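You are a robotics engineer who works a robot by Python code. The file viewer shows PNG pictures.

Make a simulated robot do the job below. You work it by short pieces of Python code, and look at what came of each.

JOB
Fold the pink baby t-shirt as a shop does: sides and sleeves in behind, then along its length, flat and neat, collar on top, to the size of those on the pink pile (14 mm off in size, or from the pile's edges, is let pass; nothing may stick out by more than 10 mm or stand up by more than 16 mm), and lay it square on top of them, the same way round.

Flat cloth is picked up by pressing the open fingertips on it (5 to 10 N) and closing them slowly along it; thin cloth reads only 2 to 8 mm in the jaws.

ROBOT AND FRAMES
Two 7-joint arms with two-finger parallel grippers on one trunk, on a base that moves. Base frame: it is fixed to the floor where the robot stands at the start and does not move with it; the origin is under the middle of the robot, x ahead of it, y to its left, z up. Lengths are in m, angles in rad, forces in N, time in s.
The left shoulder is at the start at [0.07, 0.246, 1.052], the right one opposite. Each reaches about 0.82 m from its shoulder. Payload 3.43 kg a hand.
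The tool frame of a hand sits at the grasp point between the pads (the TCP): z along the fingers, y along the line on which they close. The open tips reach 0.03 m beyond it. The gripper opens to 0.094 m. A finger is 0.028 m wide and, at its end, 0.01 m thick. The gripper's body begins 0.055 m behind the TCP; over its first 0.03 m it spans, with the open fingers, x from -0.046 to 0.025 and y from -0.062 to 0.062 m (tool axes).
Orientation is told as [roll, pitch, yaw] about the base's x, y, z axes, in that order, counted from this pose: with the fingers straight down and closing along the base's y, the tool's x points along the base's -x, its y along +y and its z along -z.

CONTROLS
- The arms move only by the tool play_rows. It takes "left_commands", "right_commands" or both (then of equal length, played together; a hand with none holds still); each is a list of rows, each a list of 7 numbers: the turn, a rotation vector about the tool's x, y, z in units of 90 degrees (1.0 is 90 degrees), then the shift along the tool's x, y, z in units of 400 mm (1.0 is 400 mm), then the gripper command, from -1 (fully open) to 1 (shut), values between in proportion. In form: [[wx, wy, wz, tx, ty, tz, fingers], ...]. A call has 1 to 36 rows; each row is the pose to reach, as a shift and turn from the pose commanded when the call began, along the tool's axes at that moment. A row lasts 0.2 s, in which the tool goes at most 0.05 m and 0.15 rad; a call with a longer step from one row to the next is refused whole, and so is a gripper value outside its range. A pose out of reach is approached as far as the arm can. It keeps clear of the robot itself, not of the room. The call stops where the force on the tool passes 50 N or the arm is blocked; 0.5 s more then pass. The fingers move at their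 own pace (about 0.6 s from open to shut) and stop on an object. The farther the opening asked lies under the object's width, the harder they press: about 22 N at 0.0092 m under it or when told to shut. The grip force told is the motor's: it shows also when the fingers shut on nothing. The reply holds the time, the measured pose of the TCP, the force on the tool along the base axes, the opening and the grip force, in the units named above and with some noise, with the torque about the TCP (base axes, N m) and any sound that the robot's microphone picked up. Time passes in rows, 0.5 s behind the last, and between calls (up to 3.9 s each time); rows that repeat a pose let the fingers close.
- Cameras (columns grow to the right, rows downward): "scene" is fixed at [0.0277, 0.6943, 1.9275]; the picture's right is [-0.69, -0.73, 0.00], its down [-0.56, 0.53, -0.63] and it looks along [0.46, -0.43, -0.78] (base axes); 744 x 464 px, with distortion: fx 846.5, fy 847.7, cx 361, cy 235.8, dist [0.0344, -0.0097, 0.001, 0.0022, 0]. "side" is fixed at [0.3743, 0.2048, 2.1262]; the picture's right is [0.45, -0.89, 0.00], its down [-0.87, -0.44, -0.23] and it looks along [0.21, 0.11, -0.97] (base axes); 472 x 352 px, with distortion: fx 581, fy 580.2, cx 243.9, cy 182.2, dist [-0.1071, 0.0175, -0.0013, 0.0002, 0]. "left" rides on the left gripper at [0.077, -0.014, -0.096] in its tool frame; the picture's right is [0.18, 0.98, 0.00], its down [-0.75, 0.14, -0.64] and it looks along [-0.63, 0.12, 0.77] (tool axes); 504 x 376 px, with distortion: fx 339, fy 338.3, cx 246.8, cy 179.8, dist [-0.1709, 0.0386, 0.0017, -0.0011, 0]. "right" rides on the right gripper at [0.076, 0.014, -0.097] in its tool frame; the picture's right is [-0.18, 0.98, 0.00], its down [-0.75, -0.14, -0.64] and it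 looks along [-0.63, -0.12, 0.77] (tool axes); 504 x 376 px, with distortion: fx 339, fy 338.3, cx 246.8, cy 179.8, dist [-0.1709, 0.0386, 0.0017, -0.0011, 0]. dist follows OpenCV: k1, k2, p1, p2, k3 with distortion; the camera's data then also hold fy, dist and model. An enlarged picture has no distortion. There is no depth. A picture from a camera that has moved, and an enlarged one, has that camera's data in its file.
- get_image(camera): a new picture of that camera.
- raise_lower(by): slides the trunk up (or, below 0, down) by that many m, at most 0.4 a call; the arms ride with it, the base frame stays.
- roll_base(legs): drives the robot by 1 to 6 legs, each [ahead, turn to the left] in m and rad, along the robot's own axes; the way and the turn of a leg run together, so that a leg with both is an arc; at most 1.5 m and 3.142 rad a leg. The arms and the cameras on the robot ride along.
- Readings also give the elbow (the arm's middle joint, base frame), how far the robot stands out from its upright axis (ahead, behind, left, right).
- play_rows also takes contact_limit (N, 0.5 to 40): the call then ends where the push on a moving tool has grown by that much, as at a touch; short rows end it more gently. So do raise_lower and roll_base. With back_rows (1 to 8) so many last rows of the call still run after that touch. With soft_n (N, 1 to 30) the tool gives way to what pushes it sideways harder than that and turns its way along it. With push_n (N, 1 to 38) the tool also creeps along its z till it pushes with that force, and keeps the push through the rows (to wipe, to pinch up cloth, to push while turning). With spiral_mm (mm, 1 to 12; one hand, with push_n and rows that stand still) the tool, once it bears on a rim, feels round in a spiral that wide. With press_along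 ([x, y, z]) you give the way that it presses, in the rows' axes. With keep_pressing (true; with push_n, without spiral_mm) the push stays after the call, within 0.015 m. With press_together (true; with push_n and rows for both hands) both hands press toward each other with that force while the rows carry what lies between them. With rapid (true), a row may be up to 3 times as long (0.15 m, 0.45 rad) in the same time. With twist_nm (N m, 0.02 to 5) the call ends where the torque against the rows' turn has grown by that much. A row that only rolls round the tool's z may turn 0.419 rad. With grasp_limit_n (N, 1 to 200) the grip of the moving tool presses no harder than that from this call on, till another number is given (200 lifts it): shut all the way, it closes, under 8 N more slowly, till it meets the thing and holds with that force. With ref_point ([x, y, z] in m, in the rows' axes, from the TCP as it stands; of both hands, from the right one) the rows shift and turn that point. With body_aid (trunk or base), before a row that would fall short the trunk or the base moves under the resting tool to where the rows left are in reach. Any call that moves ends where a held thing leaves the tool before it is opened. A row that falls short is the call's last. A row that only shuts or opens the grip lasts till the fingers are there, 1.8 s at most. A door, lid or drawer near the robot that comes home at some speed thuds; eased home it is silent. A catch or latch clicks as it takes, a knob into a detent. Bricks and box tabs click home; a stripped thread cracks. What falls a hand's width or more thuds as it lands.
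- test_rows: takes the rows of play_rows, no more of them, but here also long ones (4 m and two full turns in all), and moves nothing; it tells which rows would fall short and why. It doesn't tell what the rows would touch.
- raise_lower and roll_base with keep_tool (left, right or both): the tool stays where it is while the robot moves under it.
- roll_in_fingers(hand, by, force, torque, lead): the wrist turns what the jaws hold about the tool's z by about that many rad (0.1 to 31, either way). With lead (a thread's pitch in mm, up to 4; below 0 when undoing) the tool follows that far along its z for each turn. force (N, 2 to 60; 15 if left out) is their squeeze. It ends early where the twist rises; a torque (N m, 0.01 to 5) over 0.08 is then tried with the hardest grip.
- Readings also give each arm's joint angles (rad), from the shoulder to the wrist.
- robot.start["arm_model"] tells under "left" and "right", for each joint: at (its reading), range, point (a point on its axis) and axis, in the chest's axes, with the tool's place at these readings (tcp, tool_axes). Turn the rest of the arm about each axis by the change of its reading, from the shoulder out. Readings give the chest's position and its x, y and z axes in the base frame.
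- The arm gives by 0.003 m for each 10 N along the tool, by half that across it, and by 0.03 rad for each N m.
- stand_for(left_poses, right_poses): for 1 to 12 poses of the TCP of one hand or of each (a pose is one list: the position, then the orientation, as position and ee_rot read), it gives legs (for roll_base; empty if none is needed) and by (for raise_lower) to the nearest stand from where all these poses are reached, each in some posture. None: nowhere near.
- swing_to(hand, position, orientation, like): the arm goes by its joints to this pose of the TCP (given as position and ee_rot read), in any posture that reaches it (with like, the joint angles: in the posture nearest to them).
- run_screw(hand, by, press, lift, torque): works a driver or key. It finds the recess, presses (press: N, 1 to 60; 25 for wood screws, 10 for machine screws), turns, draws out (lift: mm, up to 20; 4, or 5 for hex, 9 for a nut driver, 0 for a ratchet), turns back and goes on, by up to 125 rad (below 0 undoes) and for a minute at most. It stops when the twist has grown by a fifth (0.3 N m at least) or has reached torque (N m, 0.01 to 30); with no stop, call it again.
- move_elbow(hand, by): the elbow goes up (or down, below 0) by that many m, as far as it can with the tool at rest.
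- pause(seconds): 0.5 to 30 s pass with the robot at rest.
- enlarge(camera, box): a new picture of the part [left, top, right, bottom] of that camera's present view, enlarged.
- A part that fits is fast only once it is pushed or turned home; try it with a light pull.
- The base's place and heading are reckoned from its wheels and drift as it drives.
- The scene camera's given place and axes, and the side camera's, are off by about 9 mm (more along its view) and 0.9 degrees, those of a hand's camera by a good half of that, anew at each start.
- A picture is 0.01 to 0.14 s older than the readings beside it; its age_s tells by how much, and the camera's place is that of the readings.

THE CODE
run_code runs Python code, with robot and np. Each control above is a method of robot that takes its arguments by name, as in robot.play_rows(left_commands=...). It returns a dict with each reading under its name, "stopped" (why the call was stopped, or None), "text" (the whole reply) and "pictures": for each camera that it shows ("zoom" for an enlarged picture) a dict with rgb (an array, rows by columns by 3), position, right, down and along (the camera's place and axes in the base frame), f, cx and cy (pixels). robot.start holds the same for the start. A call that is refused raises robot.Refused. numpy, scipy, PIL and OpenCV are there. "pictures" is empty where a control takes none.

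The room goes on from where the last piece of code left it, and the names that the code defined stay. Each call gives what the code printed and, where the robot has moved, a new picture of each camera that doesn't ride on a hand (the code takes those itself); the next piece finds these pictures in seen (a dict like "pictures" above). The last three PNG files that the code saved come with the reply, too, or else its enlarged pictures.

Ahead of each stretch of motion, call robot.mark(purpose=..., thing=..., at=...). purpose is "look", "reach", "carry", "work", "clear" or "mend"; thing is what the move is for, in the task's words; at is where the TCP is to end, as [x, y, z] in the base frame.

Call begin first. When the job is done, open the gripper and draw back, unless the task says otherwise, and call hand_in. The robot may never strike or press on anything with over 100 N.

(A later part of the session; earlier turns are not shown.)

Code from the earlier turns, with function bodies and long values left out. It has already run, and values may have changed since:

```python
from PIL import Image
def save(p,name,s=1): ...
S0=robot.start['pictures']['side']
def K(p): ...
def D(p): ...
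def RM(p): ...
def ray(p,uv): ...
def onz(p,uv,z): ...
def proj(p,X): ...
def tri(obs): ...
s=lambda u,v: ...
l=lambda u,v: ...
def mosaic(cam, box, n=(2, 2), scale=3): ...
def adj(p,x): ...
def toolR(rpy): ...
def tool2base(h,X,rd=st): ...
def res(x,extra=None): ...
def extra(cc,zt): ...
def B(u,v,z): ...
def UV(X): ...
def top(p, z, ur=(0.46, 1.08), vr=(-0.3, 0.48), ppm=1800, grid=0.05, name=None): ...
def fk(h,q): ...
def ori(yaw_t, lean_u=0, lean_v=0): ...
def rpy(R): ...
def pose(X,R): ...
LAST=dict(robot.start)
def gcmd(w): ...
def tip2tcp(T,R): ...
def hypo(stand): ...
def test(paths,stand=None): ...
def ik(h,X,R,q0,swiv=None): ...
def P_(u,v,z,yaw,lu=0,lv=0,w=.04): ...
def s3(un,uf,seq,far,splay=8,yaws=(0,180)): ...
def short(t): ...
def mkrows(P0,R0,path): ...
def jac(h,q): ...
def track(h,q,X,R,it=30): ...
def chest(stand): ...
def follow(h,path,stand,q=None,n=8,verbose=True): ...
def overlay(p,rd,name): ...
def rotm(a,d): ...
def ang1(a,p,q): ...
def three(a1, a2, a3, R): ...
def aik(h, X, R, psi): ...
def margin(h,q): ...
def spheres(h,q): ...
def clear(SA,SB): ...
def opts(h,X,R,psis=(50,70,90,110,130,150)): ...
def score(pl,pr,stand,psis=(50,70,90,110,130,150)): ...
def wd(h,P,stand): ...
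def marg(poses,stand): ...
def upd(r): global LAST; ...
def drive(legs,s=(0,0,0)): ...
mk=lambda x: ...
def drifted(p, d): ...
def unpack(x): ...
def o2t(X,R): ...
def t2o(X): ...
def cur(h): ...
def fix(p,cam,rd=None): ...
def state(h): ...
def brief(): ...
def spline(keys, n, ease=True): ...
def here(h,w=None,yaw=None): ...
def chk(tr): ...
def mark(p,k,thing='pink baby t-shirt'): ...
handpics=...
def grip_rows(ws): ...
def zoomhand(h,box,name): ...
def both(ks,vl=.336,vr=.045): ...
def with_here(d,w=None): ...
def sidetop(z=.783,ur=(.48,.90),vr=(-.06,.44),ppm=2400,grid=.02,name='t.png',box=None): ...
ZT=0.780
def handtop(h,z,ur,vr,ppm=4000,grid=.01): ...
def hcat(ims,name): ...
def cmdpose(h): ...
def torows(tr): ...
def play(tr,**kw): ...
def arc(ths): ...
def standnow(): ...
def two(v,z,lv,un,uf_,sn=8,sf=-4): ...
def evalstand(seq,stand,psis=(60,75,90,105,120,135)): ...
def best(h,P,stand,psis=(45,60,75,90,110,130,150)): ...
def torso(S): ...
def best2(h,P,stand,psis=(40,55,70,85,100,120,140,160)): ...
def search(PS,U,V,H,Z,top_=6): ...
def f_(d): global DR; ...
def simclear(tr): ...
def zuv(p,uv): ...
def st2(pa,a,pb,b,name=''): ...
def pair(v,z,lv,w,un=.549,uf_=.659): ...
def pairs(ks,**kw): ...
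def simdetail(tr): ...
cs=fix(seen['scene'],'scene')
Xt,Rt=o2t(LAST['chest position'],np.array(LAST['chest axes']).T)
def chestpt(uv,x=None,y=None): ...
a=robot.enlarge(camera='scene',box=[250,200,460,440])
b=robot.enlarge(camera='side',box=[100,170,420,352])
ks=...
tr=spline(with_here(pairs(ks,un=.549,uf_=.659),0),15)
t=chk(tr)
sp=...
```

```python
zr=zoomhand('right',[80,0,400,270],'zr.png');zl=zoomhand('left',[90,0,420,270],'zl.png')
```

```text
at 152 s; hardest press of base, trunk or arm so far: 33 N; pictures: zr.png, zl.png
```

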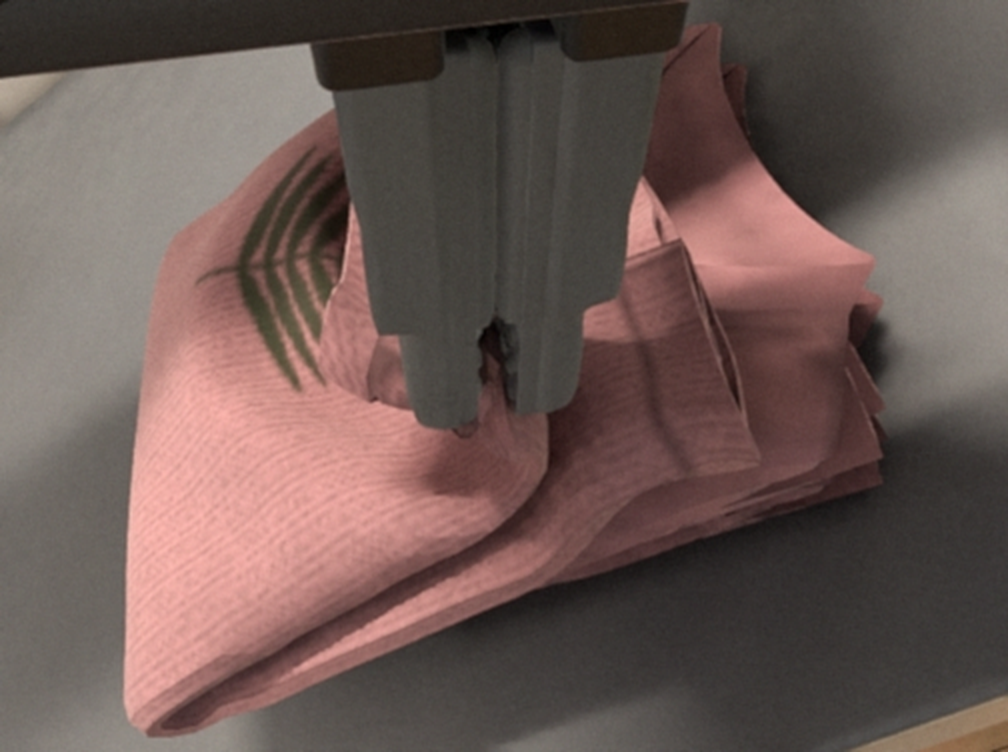

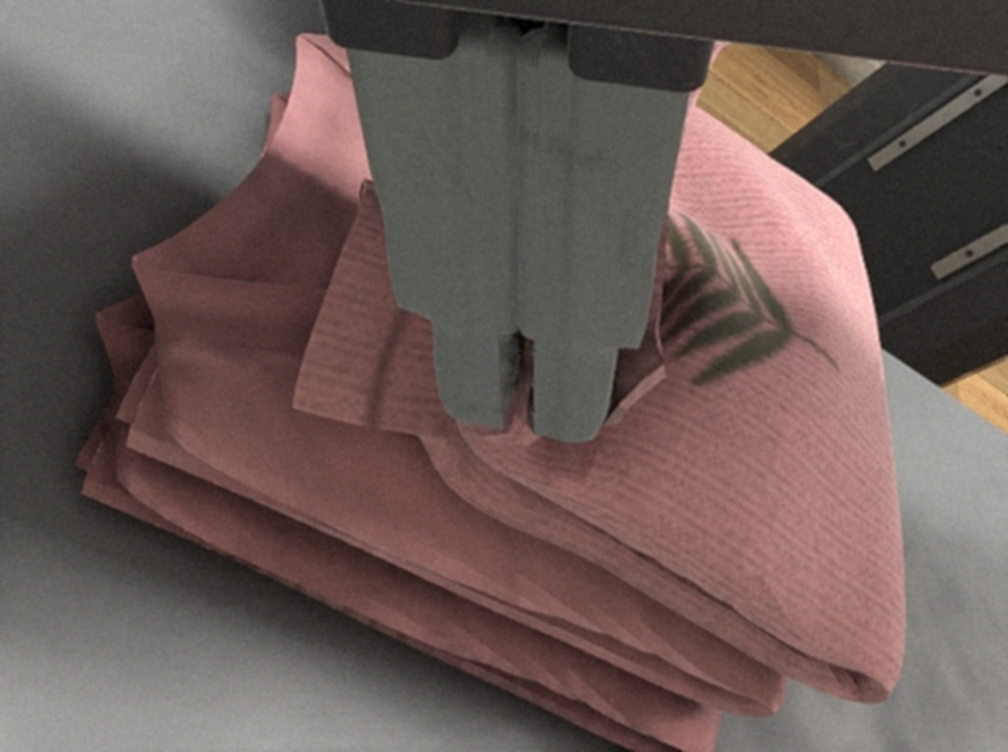

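```python
fl,fr=fix(zl,'left'),fix(zr,'right')
def s3(uvtop,zt_,obs,name):
    X=B(uvtop[0],uvtop[1],zt_);o=[(sp,proj(sp,X)[0])]+[(p,zuv(p,a)) for p,a in obs];X,e=tri(o);print(name,(UV(X)-[0,0,ZT]).round(4),[k.tolist() for k in e])
s3((.620,-.0525),.83,[(fl,(837,370)),(fr,(197,281))],'stem end')
s3((.6165,-.068),.83,[(fl,(790,335)),(fr,(243,268))],'junction')
s3((.645,-.0925),.83,[(fl,(692,384)),(fr,(315,146))],'far leaf')
s3((.579,-.0715),.83,[(fl,(733,240)),(fr,(299,391))],'near leaf')
s3((.579,-.077),.83,[(fr,(325,385))],'near leaf2')
s3((.555,-.108),.83,[(fr,(320,368))],'near collar tip')
s3((.652,-.106),.83,[(fl,(664,372))],'far collar tip')
s3((.523,-.156),.83,[(fr,(759,464))],'near hem corner')
s3((.570,-.167),.83,[(fr,(683,241))],'near flap corner')
s3((.616,-.162),.83,[(fl,(366,182))],'far flap corner')
```

```text
stem end [ 0.6159 -0.0486  0.0799] [[-0.5, -1.5], [3.7, 1.1], [2.8, -0.2]]
junction [ 0.6127 -0.0629  0.0784] [[-2.9, -2.0], [5.5, 2.6], [3.2, 1.0]]
far leaf [ 0.6404 -0.0877  0.0774] [[-1.6, -0.9], [4.1, 1.6], [2.3, 0.4]]
near leaf [ 0.5777 -0.0686  0.0658] [[-1.5, -1.9], [3.2, 1.6], [2.6, -0.4]]
near leaf2 [ 0.5775 -0.0752  0.0627] [[-0.1, -0.2], [0.0, -0.0]]
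near collar tip [ 0.5505 -0.1008  0.0955] [[0.7, -0.8], [0.4, -1.2]]
far collar tip [ 0.6468 -0.0992  0.0845] [[-2.5, -2.9], [2.2, 3.7]]
near hem corner [ 0.5229 -0.1556  0.0515] [[-0.3, -0.1], [-0.0, 0.2]]
near flap corner [ 0.568  -0.1631  0.0581] [[-5.4, 1.2], [-3.2, 5.2]]
far flap corner [ 0.6161 -0.1591  0.0537] [[-4.6, -2.4], [3.3, 3.9]]
at 152 s; hardest press of base, trunk or arm so far: 33 N; pictures: none, as the robot has not moved
```

```python
b=robot.enlarge(camera='side',box=[296,215,392,300]);pb=fix(b['pictures']['zoom'],'side');save(pb,'zb.png',2.6)
z2=zoomhand('right',[225,0,400,130],'zr.png');z3=zoomhand('left',[105,0,300,130],'zl.png')
```

```text
at 152 s; hardest press of base, trunk or arm so far: 33 N; pictures: zb.png, zr.png, zl.png
```

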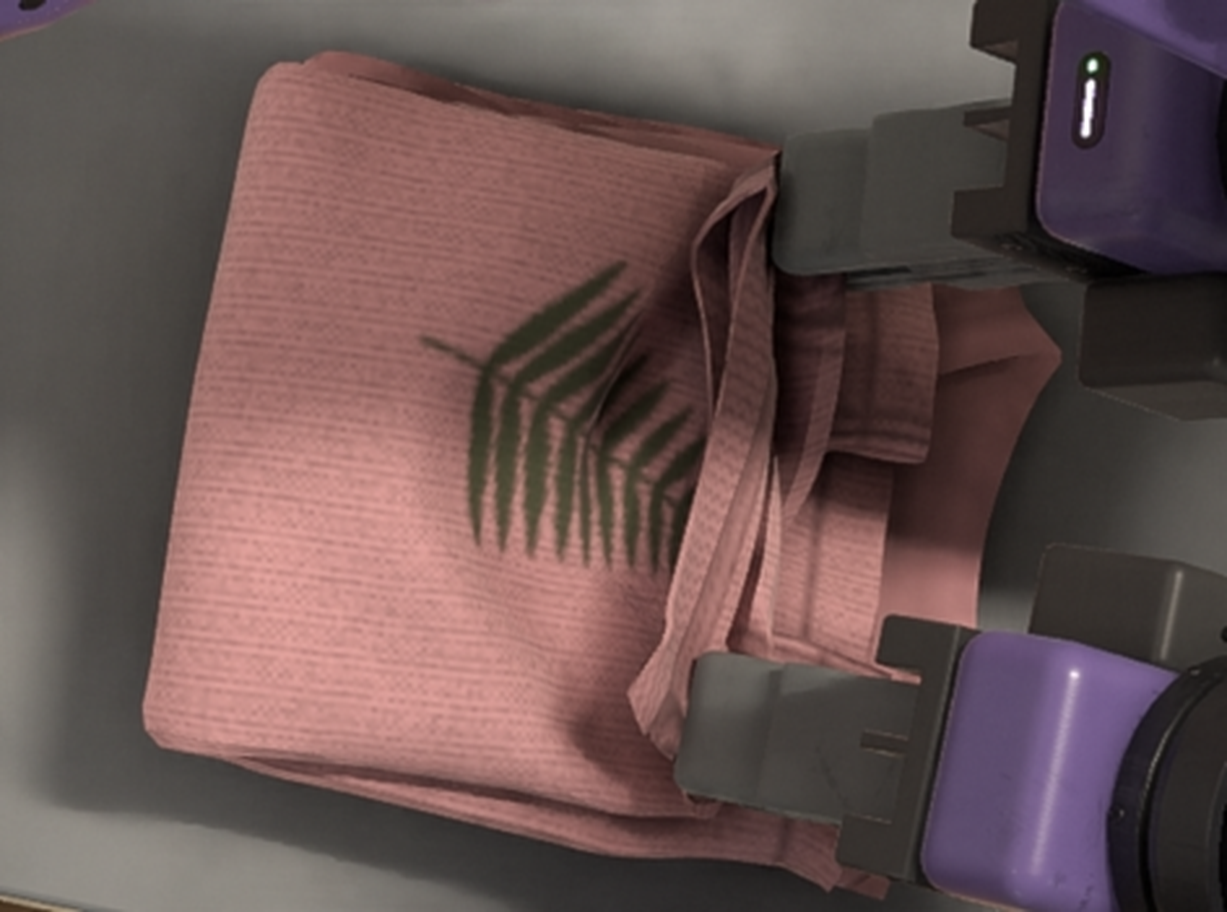

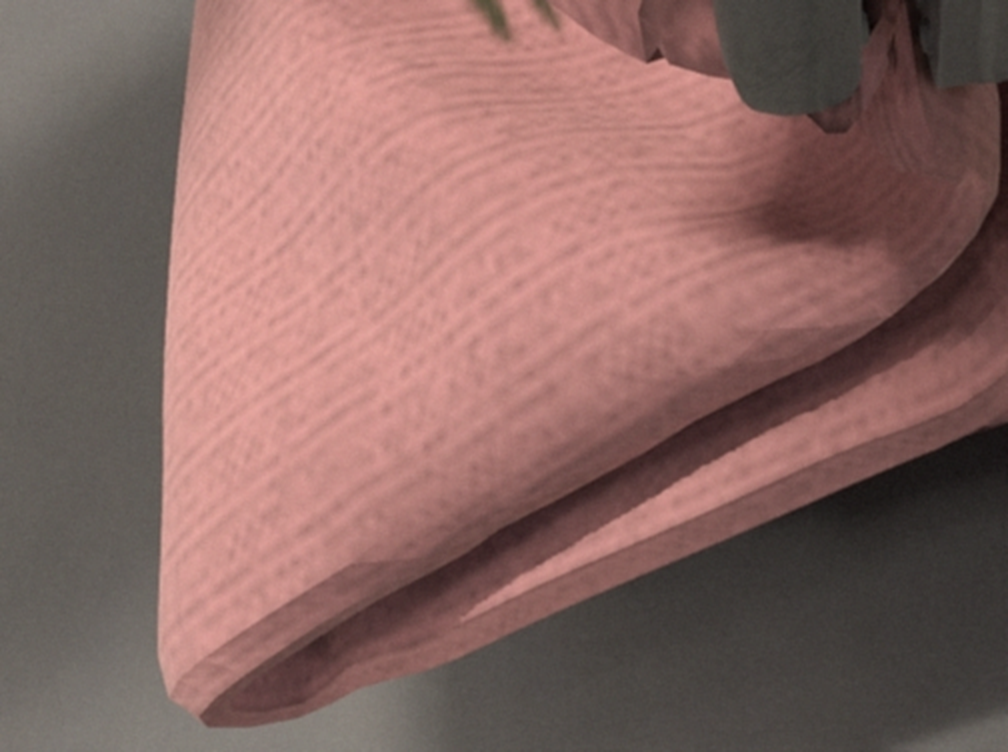

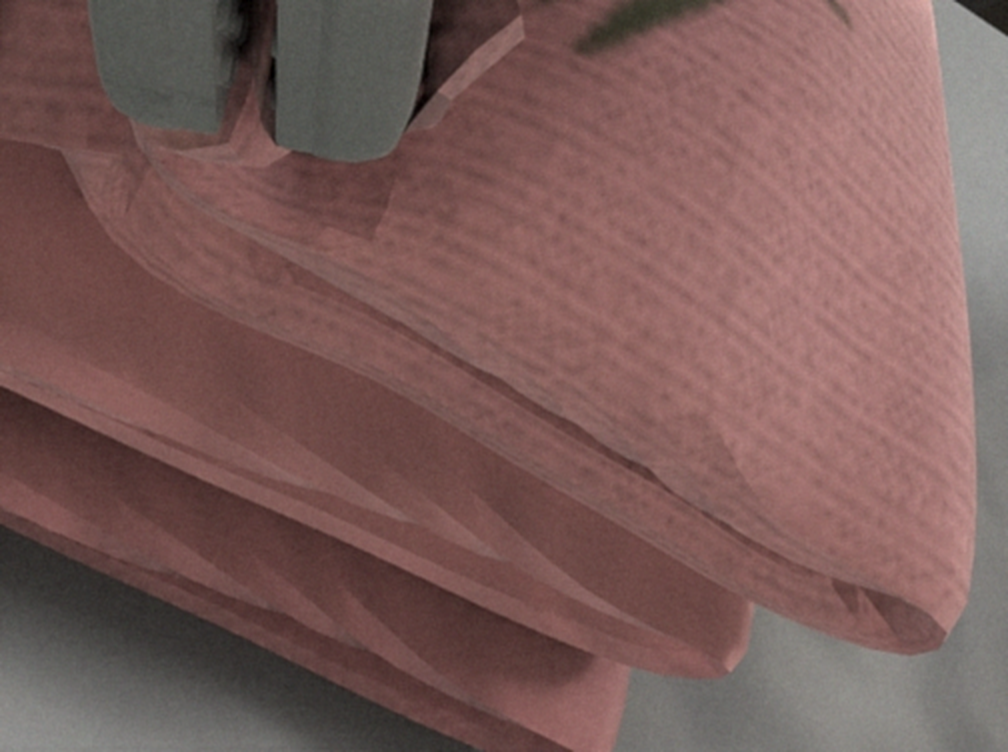

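```python
print(state('left'), state('right'))
```

```text
[ 6.58057908e-01 -1.23686071e-01  8.15662084e-02  1.79975343e+02
 -4.02588707e+00  3.32251478e+01  3.40000000e-03] [ 5.49508027e-01 -1.23958077e-01  8.06427192e-02  3.86448772e-01
  4.19546430e+00  3.31243105e+01  4.60000000e-03]
at 152 s; hardest press of base, trunk or arm so far: 33 N; pictures: none, as the robot has not moved
```

```python
sp=sidetop(z=ZT+.07,ur=(.48,.73),vr=(-.24,.04),ppm=3200,grid=.02,name='t.png')
hp=handpics()
```

```text
at 152 s; hardest press of base, trunk or arm so far: 33 N; pictures: t.png, hands.png
```

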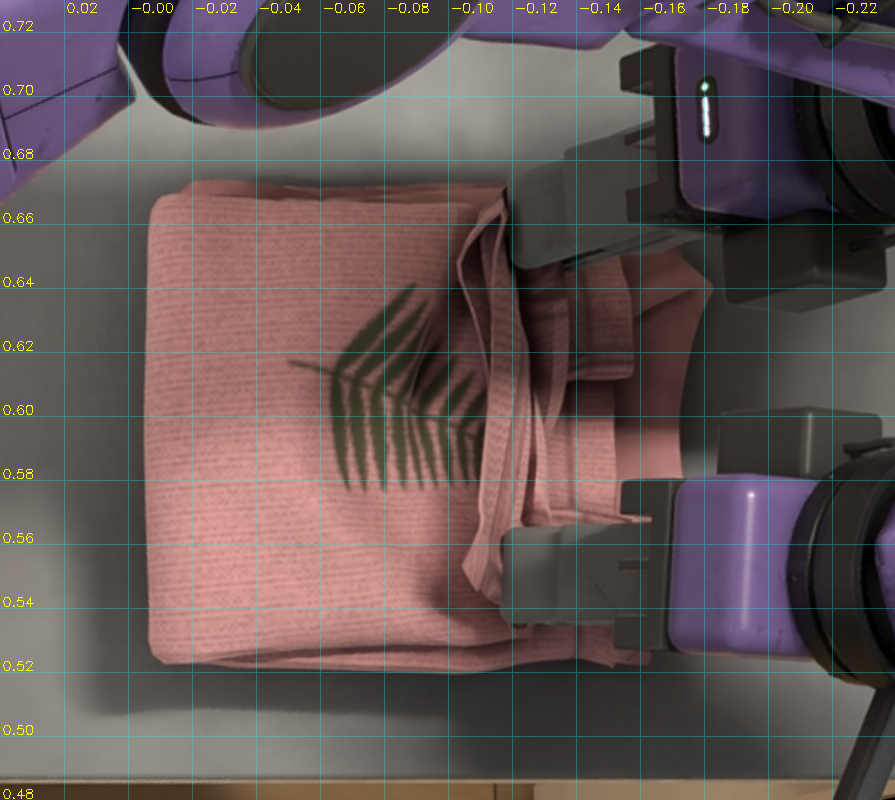

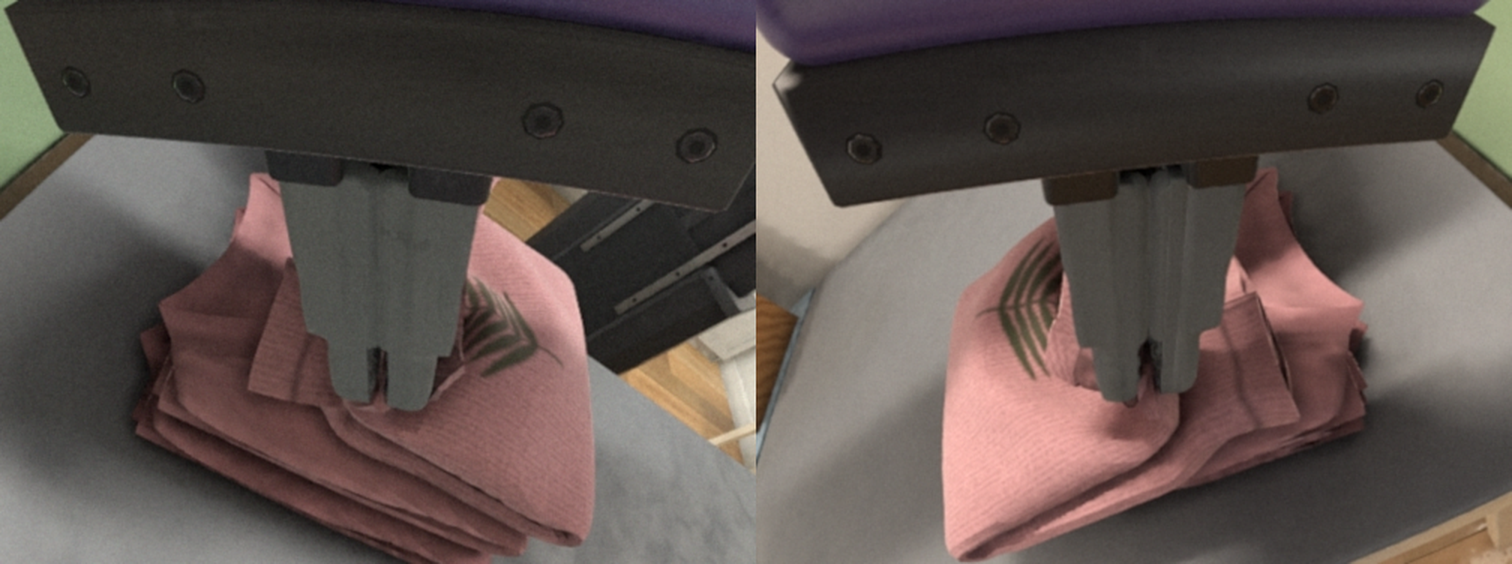

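```python
pl=zoomhand('left',[90,0,330,240],'zl.png'); pr=zoomhand('right',[160,0,400,240],'zr.png')
p=robot.enlarge(camera='side',box=[int(x) for x in (lambda uv:[uv[:,0].min(),uv[:,1].min(),uv[:,0].max(),uv[:,1].max()])(proj(fix(S0,'side'),B(np.array([.51,.51,.69,.69]),np.array([-.2,.01,-.2,.01]),np.full(4,ZT+.07))))])['pictures']['zoom']
Image.fromarray(p['rgb'].astype(np.uint8)).resize((1008,int(1008*p['rgb'].shape[0]/p['rgb'].shape[1])),Image.LANCZOS).save('zs.png')
```

```text
at 152 s; hardest press of base, trunk or arm so far: 33 N; pictures: zl.png, zr.png, zs.png
```

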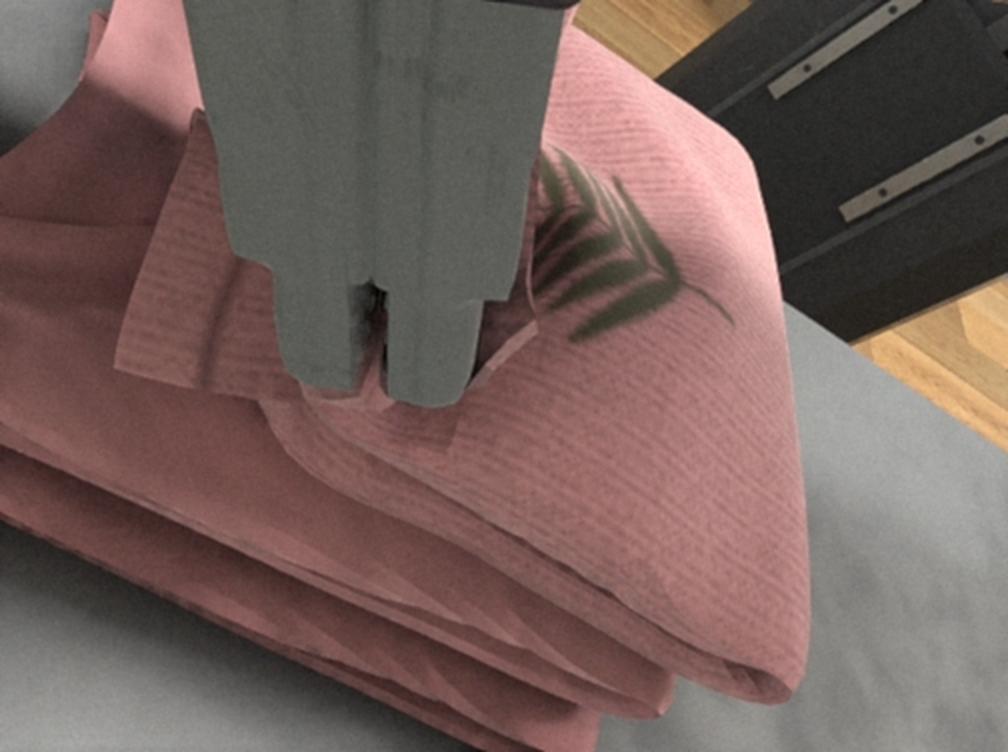

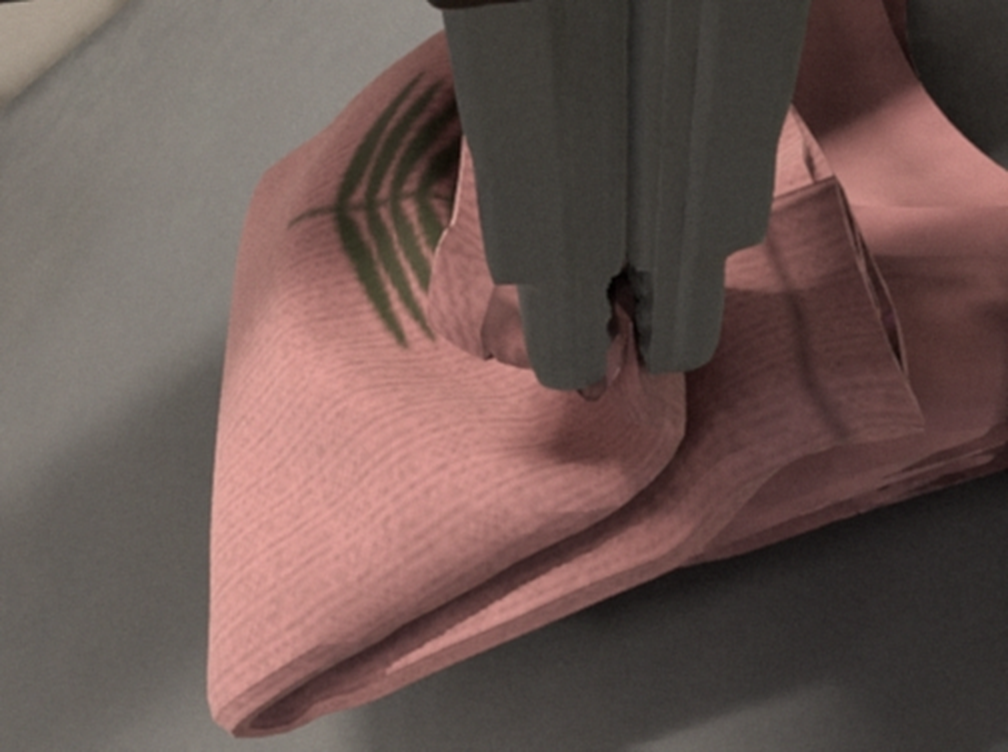

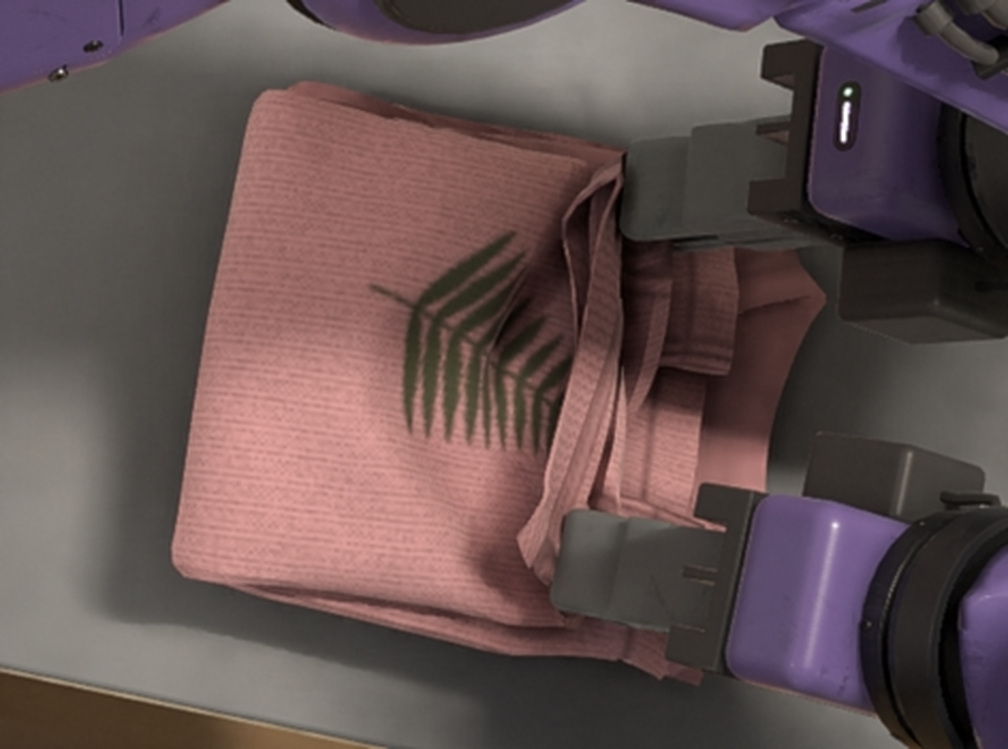

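```python
tr1=spline(with_here(pairs([(-.131,.075,35,0),(-.1355,.068,36,0)]),0),4)
rel=pairs([(-.1355,.069,36,.012),(-.1355,.070,36,.016)])
k3=pairs([(-.1355,.070,36,.016),(-.147,.084,33,.017),(-.155,.104,24,.016),(-.150,.125,12,.012)])
tr3=spline(k3,7)
tr={h:np.vstack([tr1[h],rel[h],tr3[h]]) for h in tr1}
print(chk(tr)); print(simclear(tr))
for h in tr: print(tr[h].round(4))
```

```text
OK | left_ step 0.012 m 0.085 rad | right step 0.012 m 0.085 rad
[28, 28, 28, 28, 28, 28, 28, 28, 28, 28, 28, 28, 28]
[[ 6.585000e-01 -1.266000e-01  7.940000e-02 -1.800118e+02 -4.012400e+00
   3.394070e+01  0.000000e+00]
 [ 6.590000e-01 -1.306000e-01  7.550000e-02 -1.800002e+02 -4.000200e+00
   3.489790e+01  0.000000e+00]
 [ 6.590000e-01 -1.338000e-01  7.110000e-02 -1.800000e+02 -4.000000e+00
   3.563620e+01  0.000000e+00]
 [ 6.590000e-01 -1.355000e-01  6.800000e-02 -1.800000e+02 -4.000000e+00
   3.600000e+01  0.000000e+00]
 [ 6.590000e-01 -1.355000e-01  6.900000e-02 -1.800000e+02 -4.000000e+00
   3.600000e+01  1.200000e-02]
 [ 6.590000e-01 -1.355000e-01  7.000000e-02 -1.800000e+02 -4.000000e+00
   3.600000e+01  1.600000e-02]
 [ 6.590000e-01 -1.427000e-01  7.800000e-02 -1.800000e+02 -4.000000e+00
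   3.448840e+01  1.670000e-02]
 [ 6.590000e-01 -1.492000e-01  8.810000e-02 -1.800000e+02 -4.000000e+00
   3.163020e+01  1.700000e-02]
 [ 6.590000e-01 -1.539000e-01  9.790000e-02 -1.800000e+02 -4.000000e+00
   2.715890e+01  1.650000e-02]
 [ 6.590000e-01 -1.550000e-01  1.073000e-01 -1.800000e+02 -4.000000e+00
   2.231600e+01  1.570000e-02]
 [ 6.590000e-01 -1.542000e-01  1.154000e-01 -1.800000e+02 -4.000000e+00
   1.789550e+01  1.440000e-02]
 [ 6.590000e-01 -1.522000e-01  1.214000e-01 -1.800000e+02 -4.000000e+00
   1.432700e+01  1.300000e-02]
 [ 6.590000e-01 -1.500000e-01  1.250000e-01 -1.800000e+02 -4.000000e+00
   1.200000e+01  1.200000e-02]]
[[ 5.49200e-01 -1.26700e-01  7.89000e-02  1.85300e-01  4.09370e+00
   3.38899e+01  0.00000e+00]
 [ 5.49000e-01 -1.30600e-01  7.55000e-02  2.80000e-03  4.00140e+00
   3.48954e+01  0.00000e+00]
 [ 5.49000e-01 -1.33800e-01  7.12000e-02  0.00000e+00  4.00000e+00
   3.56445e+01  0.00000e+00]
 [ 5.49000e-01 -1.35500e-01  6.80000e-02  0.00000e+00  4.00000e+00
   3.60000e+01  0.00000e+00]
 [ 5.49000e-01 -1.35500e-01  6.90000e-02  0.00000e+00  4.00000e+00
   3.60000e+01  1.20000e-02]
 [ 5.49000e-01 -1.35500e-01  7.00000e-02  0.00000e+00  4.00000e+00
   3.60000e+01  1.60000e-02]
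 [ 5.49000e-01 -1.42700e-01  7.80000e-02  0.00000e+00  4.00000e+00
   3.44884e+01  1.67000e-02]
 [ 5.49000e-01 -1.49200e-01  8.81000e-02  0.00000e+00  4.00000e+00
   3.16302e+01  1.70000e-02]
 [ 5.49000e-01 -1.53900e-01  9.79000e-02  0.00000e+00  4.00000e+00
   2.71589e+01  1.65000e-02]
 [ 5.49000e-01 -1.55000e-01  1.07300e-01  0.00000e+00  4.00000e+00
   2.23160e+01  1.57000e-02]
 [ 5.49000e-01 -1.54200e-01  1.15400e-01  0.00000e+00  4.00000e+00
   1.78955e+01  1.44000e-02]
 [ 5.49000e-01 -1.52200e-01  1.21400e-01  0.00000e+00  4.00000e+00
   1.43270e+01  1.30000e-02]
 [ 5.49000e-01 -1.50000e-01  1.25000e-01  0.00000e+00  4.00000e+00
   1.20000e+01  1.20000e-02]]
at 152 s; hardest press of base, trunk or arm so far: 33 N; pictures: scene, side
```

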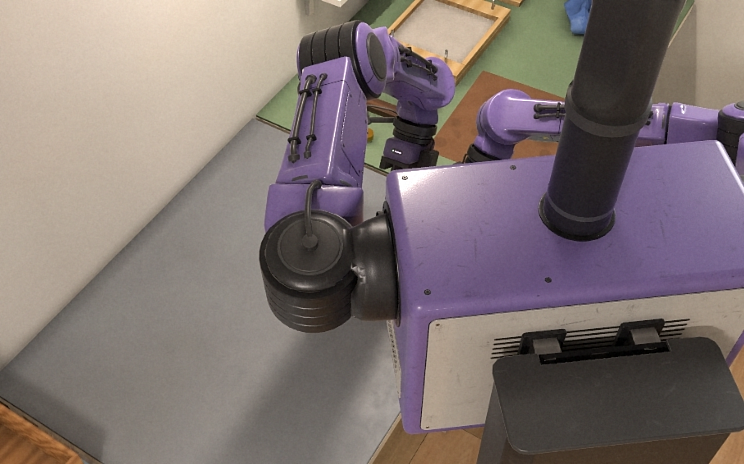

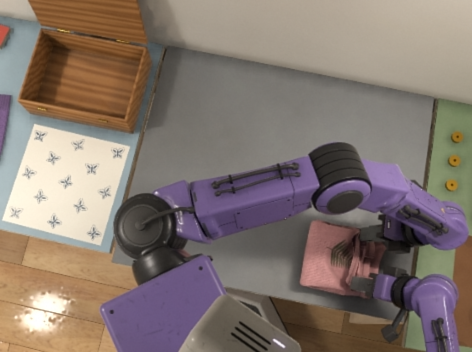

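```python
mark('work',tr1['right'][-1]); play(tr1); print(LAST['text'][-400:])
sp=sidetop(z=ZT+.066,ur=(.48,.73),vr=(-.24,.04),ppm=3200,grid=.02,name='t.png')
pl=zoomhand('left',[90,0,330,240],'zl.png'); pr=zoomhand('right',[160,0,400,240],'zr.png')
```

```text
t 153.8 stopped None base [0.2453, 0.2337, -0.635] chest z 1.2531
left tip [ 0.6588 -0.1359  0.0685] yaw,lu,lv [179.9  -3.8  35.8] w 0.0034 gf 22.3 F [-1.0, 0.9, 2.4] q [ 1.6  -0.22  0.4   0.85  0.02 -1.75 -1.08]
right tip [ 0.5495 -0.1356  0.0684] yaw,lu,lv [-0.2  3.7 36. ] w 0.0046 gf 22.2 F [0.0, 0.9, 0.0] q [ 1.05  0.44  1.6   1.45 -0.96 -1.45  0.4 ]
ool's z of: [2.793, -4.189]
right joints allow a turn about the tool's z of: [3.84, -3.665]
trunk travel left (down, up): [-0.833, 0.007]
robot x, y, heading: [0.2453, 0.2337, -0.635]
stands out: [0.63, 0.27, 0.31, 0.41]
chest position: [0.2447, 0.2353, 1.2531]
chest axes: [[0.8045, -0.594, -0.0002], [0.594, 0.8045, -0.0001], [0.0002, -0.0001, 1.0]]
hardest press of base, trunk or arm so far: 33 N
at 155 s; hardest press of base, trunk or arm so far: 33 N; pictures: scene, side, t.png, zl.png, zr.png
```

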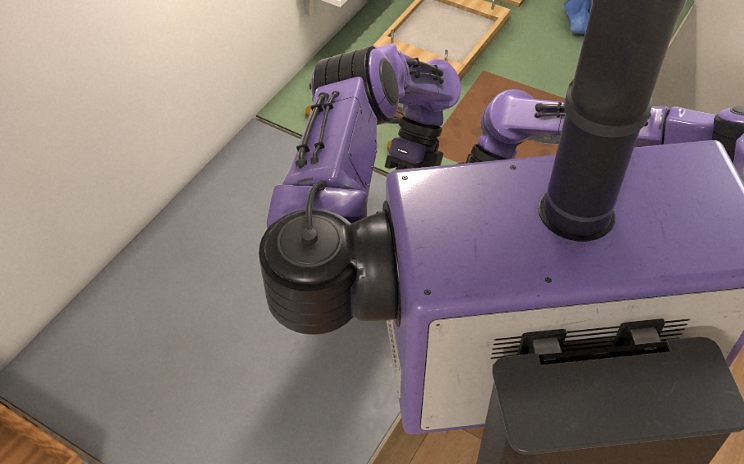

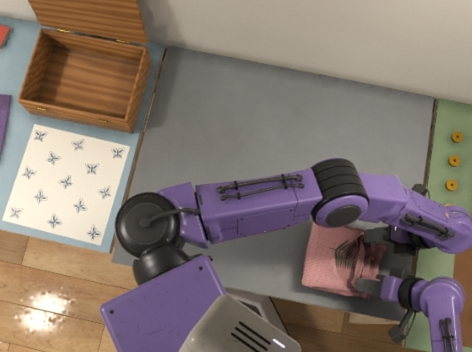

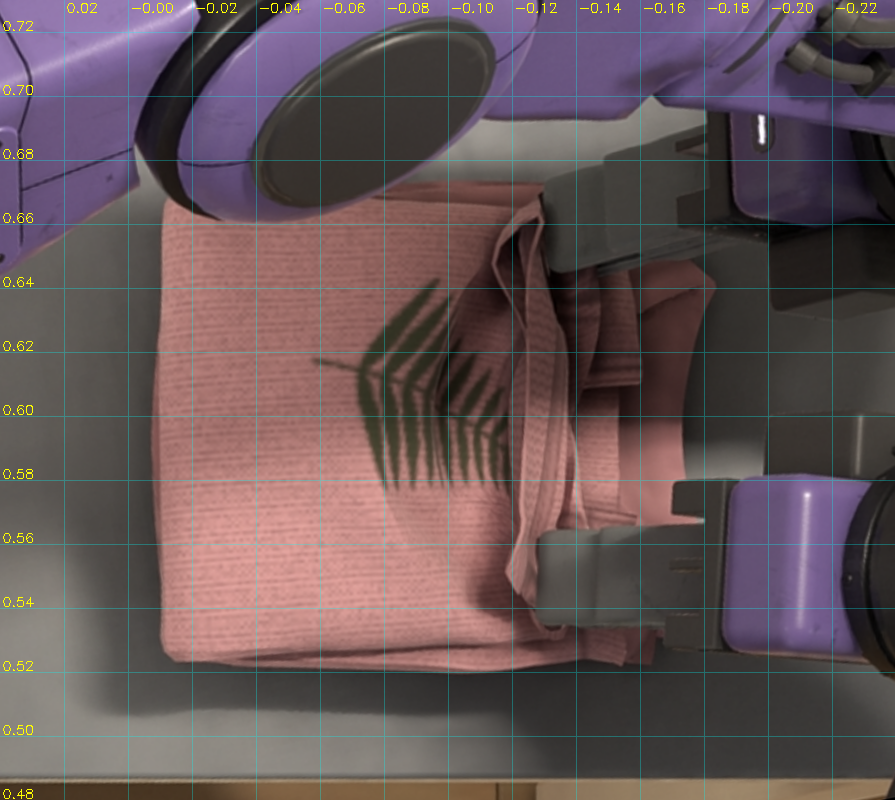

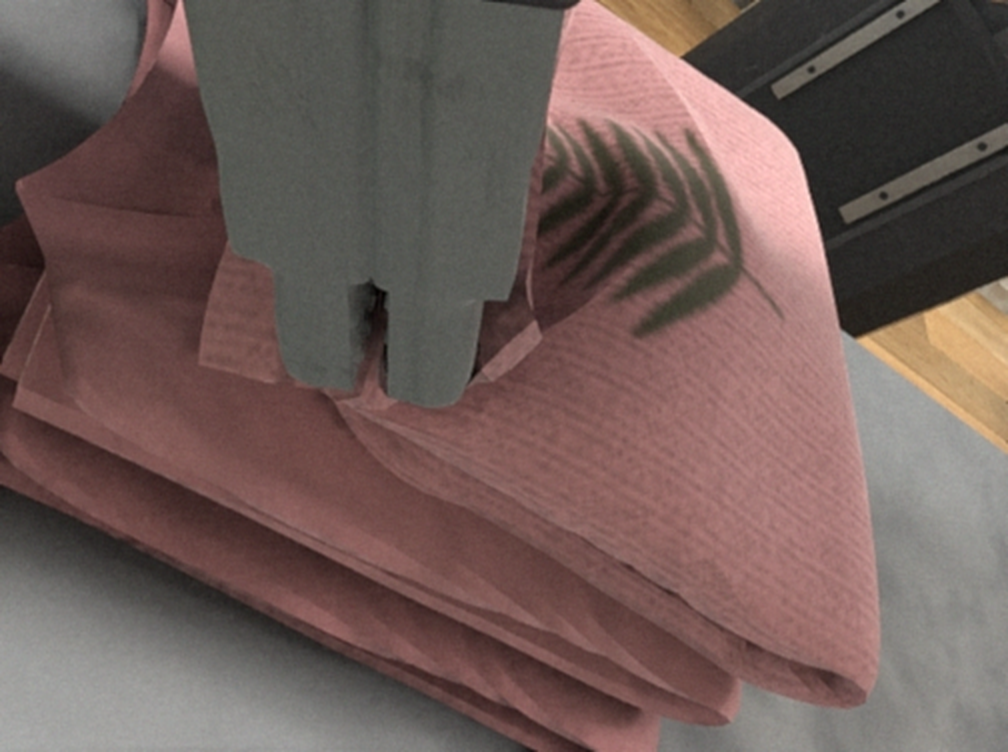

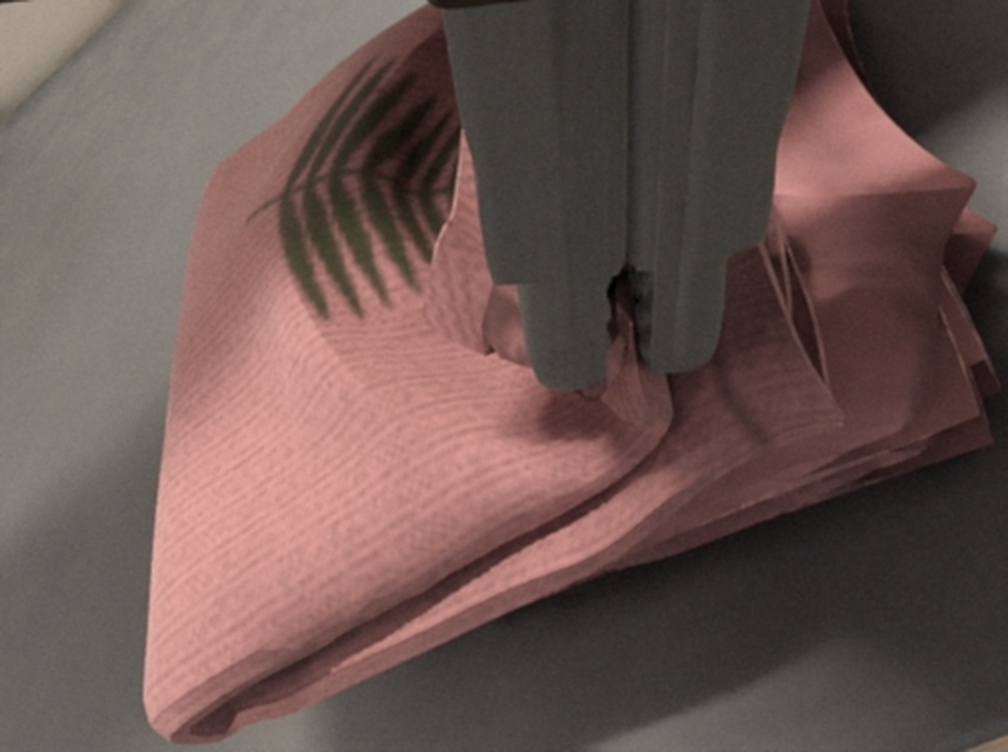

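```python
tr=spline(with_here(pairs([(-.124,.098,31,0),(-.103,.133,23,0),(-.080,.155,16,0)]),0),8)
print(chk(tr)); print(simclear(tr))
assert chk(tr).startswith('OK')
mark('mend',tr['right'][-1]); play(tr); print('leant' in LAST['text'])
sp=sidetop(z=ZT+.06,ur=(.48,.73),vr=(-.24,.04),ppm=3200,grid=.02,name='t.png')
pl=zoomhand('left',[60,0,400,260],'zl.png'); pr=zoomhand('right',[100,0,440,260],'zr.png')
```

```text
OK | left_ step 0.019 m 0.061 rad | right step 0.019 m 0.060 rad
[27, 28, 28, 28, 28, 28, 28, 28]
t 156.9 stopped None base [0.2453, 0.2337, -0.635] chest z 1.2539
left tip [ 0.6596 -0.0802  0.1544] yaw,lu,lv [-179.8   -4.2   16.2] w 0.0034 gf 21.9 F [-0.8, -0.3, 0.8] q [ 2.2   0.08  0.44  1.76 -0.29 -1.06 -1.22]
right tip [ 0.5485 -0.0802  0.155 ] yaw,lu,lv [-0.1  4.1 16.2] w 0.0046 gf 21.6 F [0.2, 0.6, -1.7] q [ 1.33  0.4   1.49  1.88 -1.2  -1.5   1.01]
False
at 158 s; hardest press of base, trunk or arm so far: 33 N; pictures: scene, side, t.png, zl.png, zr.png
```

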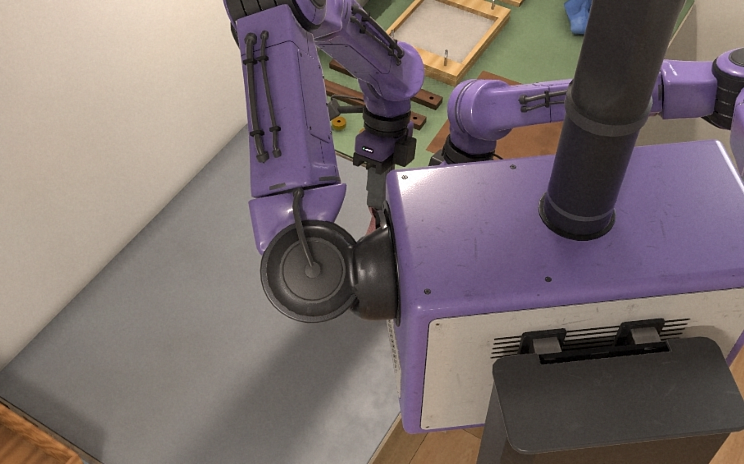

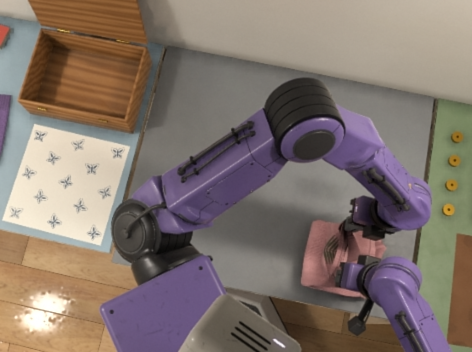

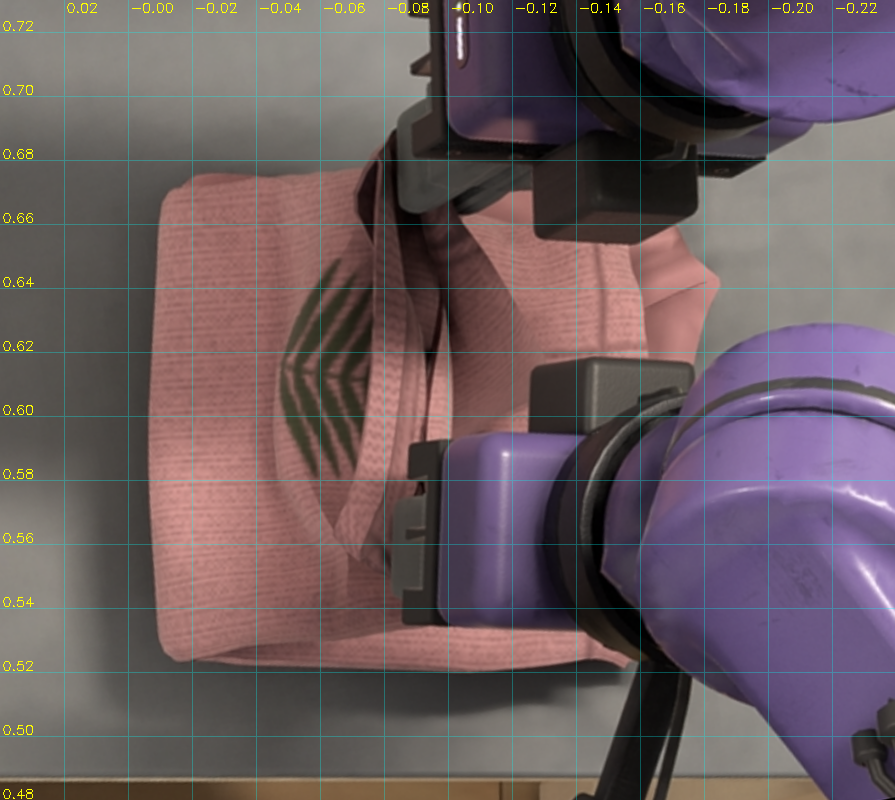

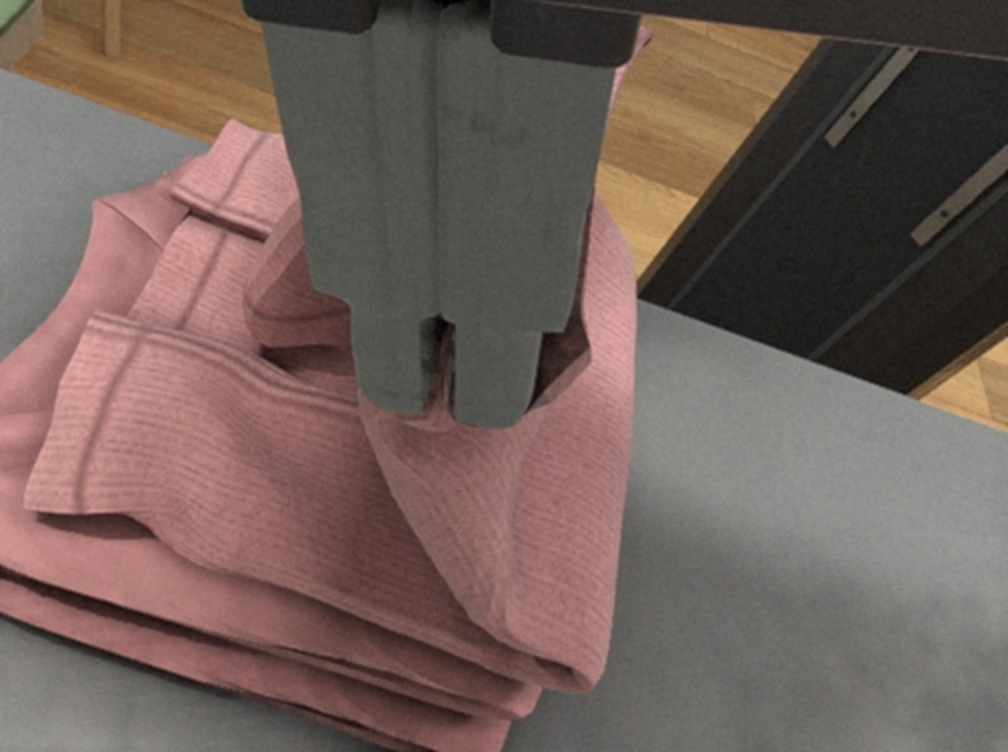

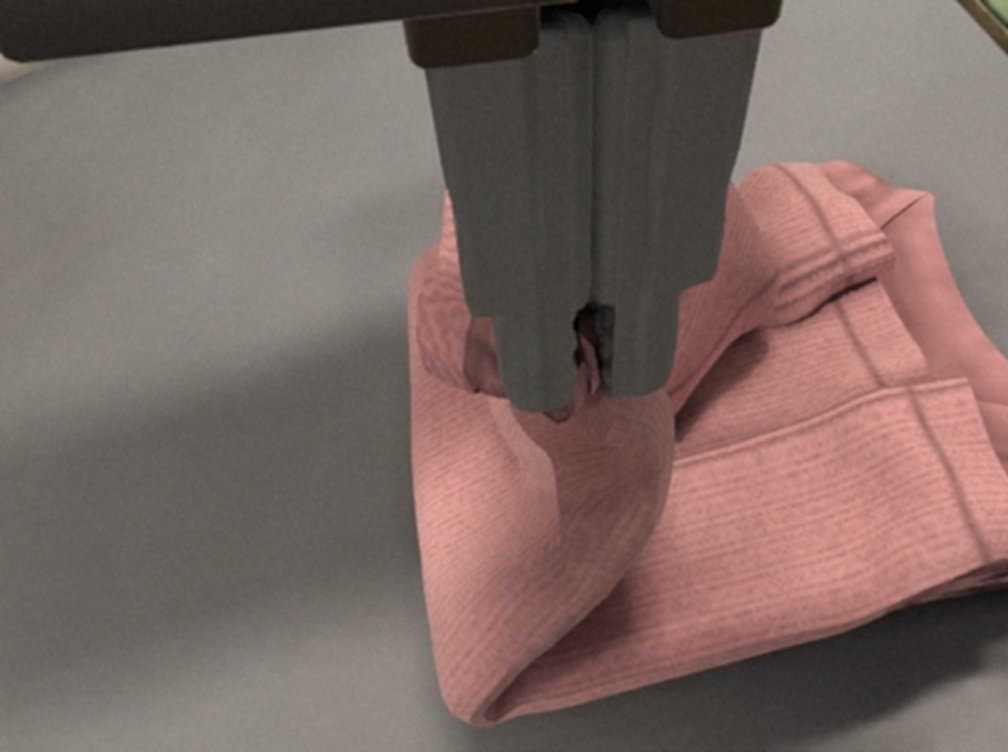

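```python
pl=zoomhand('left',[260,100,360,220],'zl.png'); pr=zoomhand('right',[130,90,250,220],'zr.png')
p=robot.enlarge(camera='side',box=[int(x) for x in (lambda uv:[uv[:,0].min(),uv[:,1].min(),uv[:,0].max(),uv[:,1].max()])(proj(fix(S0,'side'),B(np.array([.51,.51,.70,.70]),np.array([-.19,.01,-.19,.01]),np.full(4,ZT+.07))))])['pictures']['zoom']
Image.fromarray(p['rgb'].astype(np.uint8)).resize((1008,int(1008*p['rgb'].shape[0]/p['rgb'].shape[1])),Image.LANCZOS).save('zs.png')
import os,glob
fs=sorted(glob.glob('*.png'),key=os.path.getmtime);print(os.getcwd(),fs)
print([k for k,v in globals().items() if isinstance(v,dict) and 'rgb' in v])
```

```text
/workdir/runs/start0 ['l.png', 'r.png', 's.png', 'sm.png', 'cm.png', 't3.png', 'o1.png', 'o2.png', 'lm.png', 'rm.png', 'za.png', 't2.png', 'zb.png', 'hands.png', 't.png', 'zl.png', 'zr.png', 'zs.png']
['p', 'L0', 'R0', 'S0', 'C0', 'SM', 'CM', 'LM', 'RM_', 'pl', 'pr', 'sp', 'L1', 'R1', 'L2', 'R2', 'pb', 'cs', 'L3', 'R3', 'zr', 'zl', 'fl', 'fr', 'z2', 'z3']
at 158 s; hardest press of base, trunk or arm so far: 33 N; pictures: zl.png, zr.png, zs.png
```

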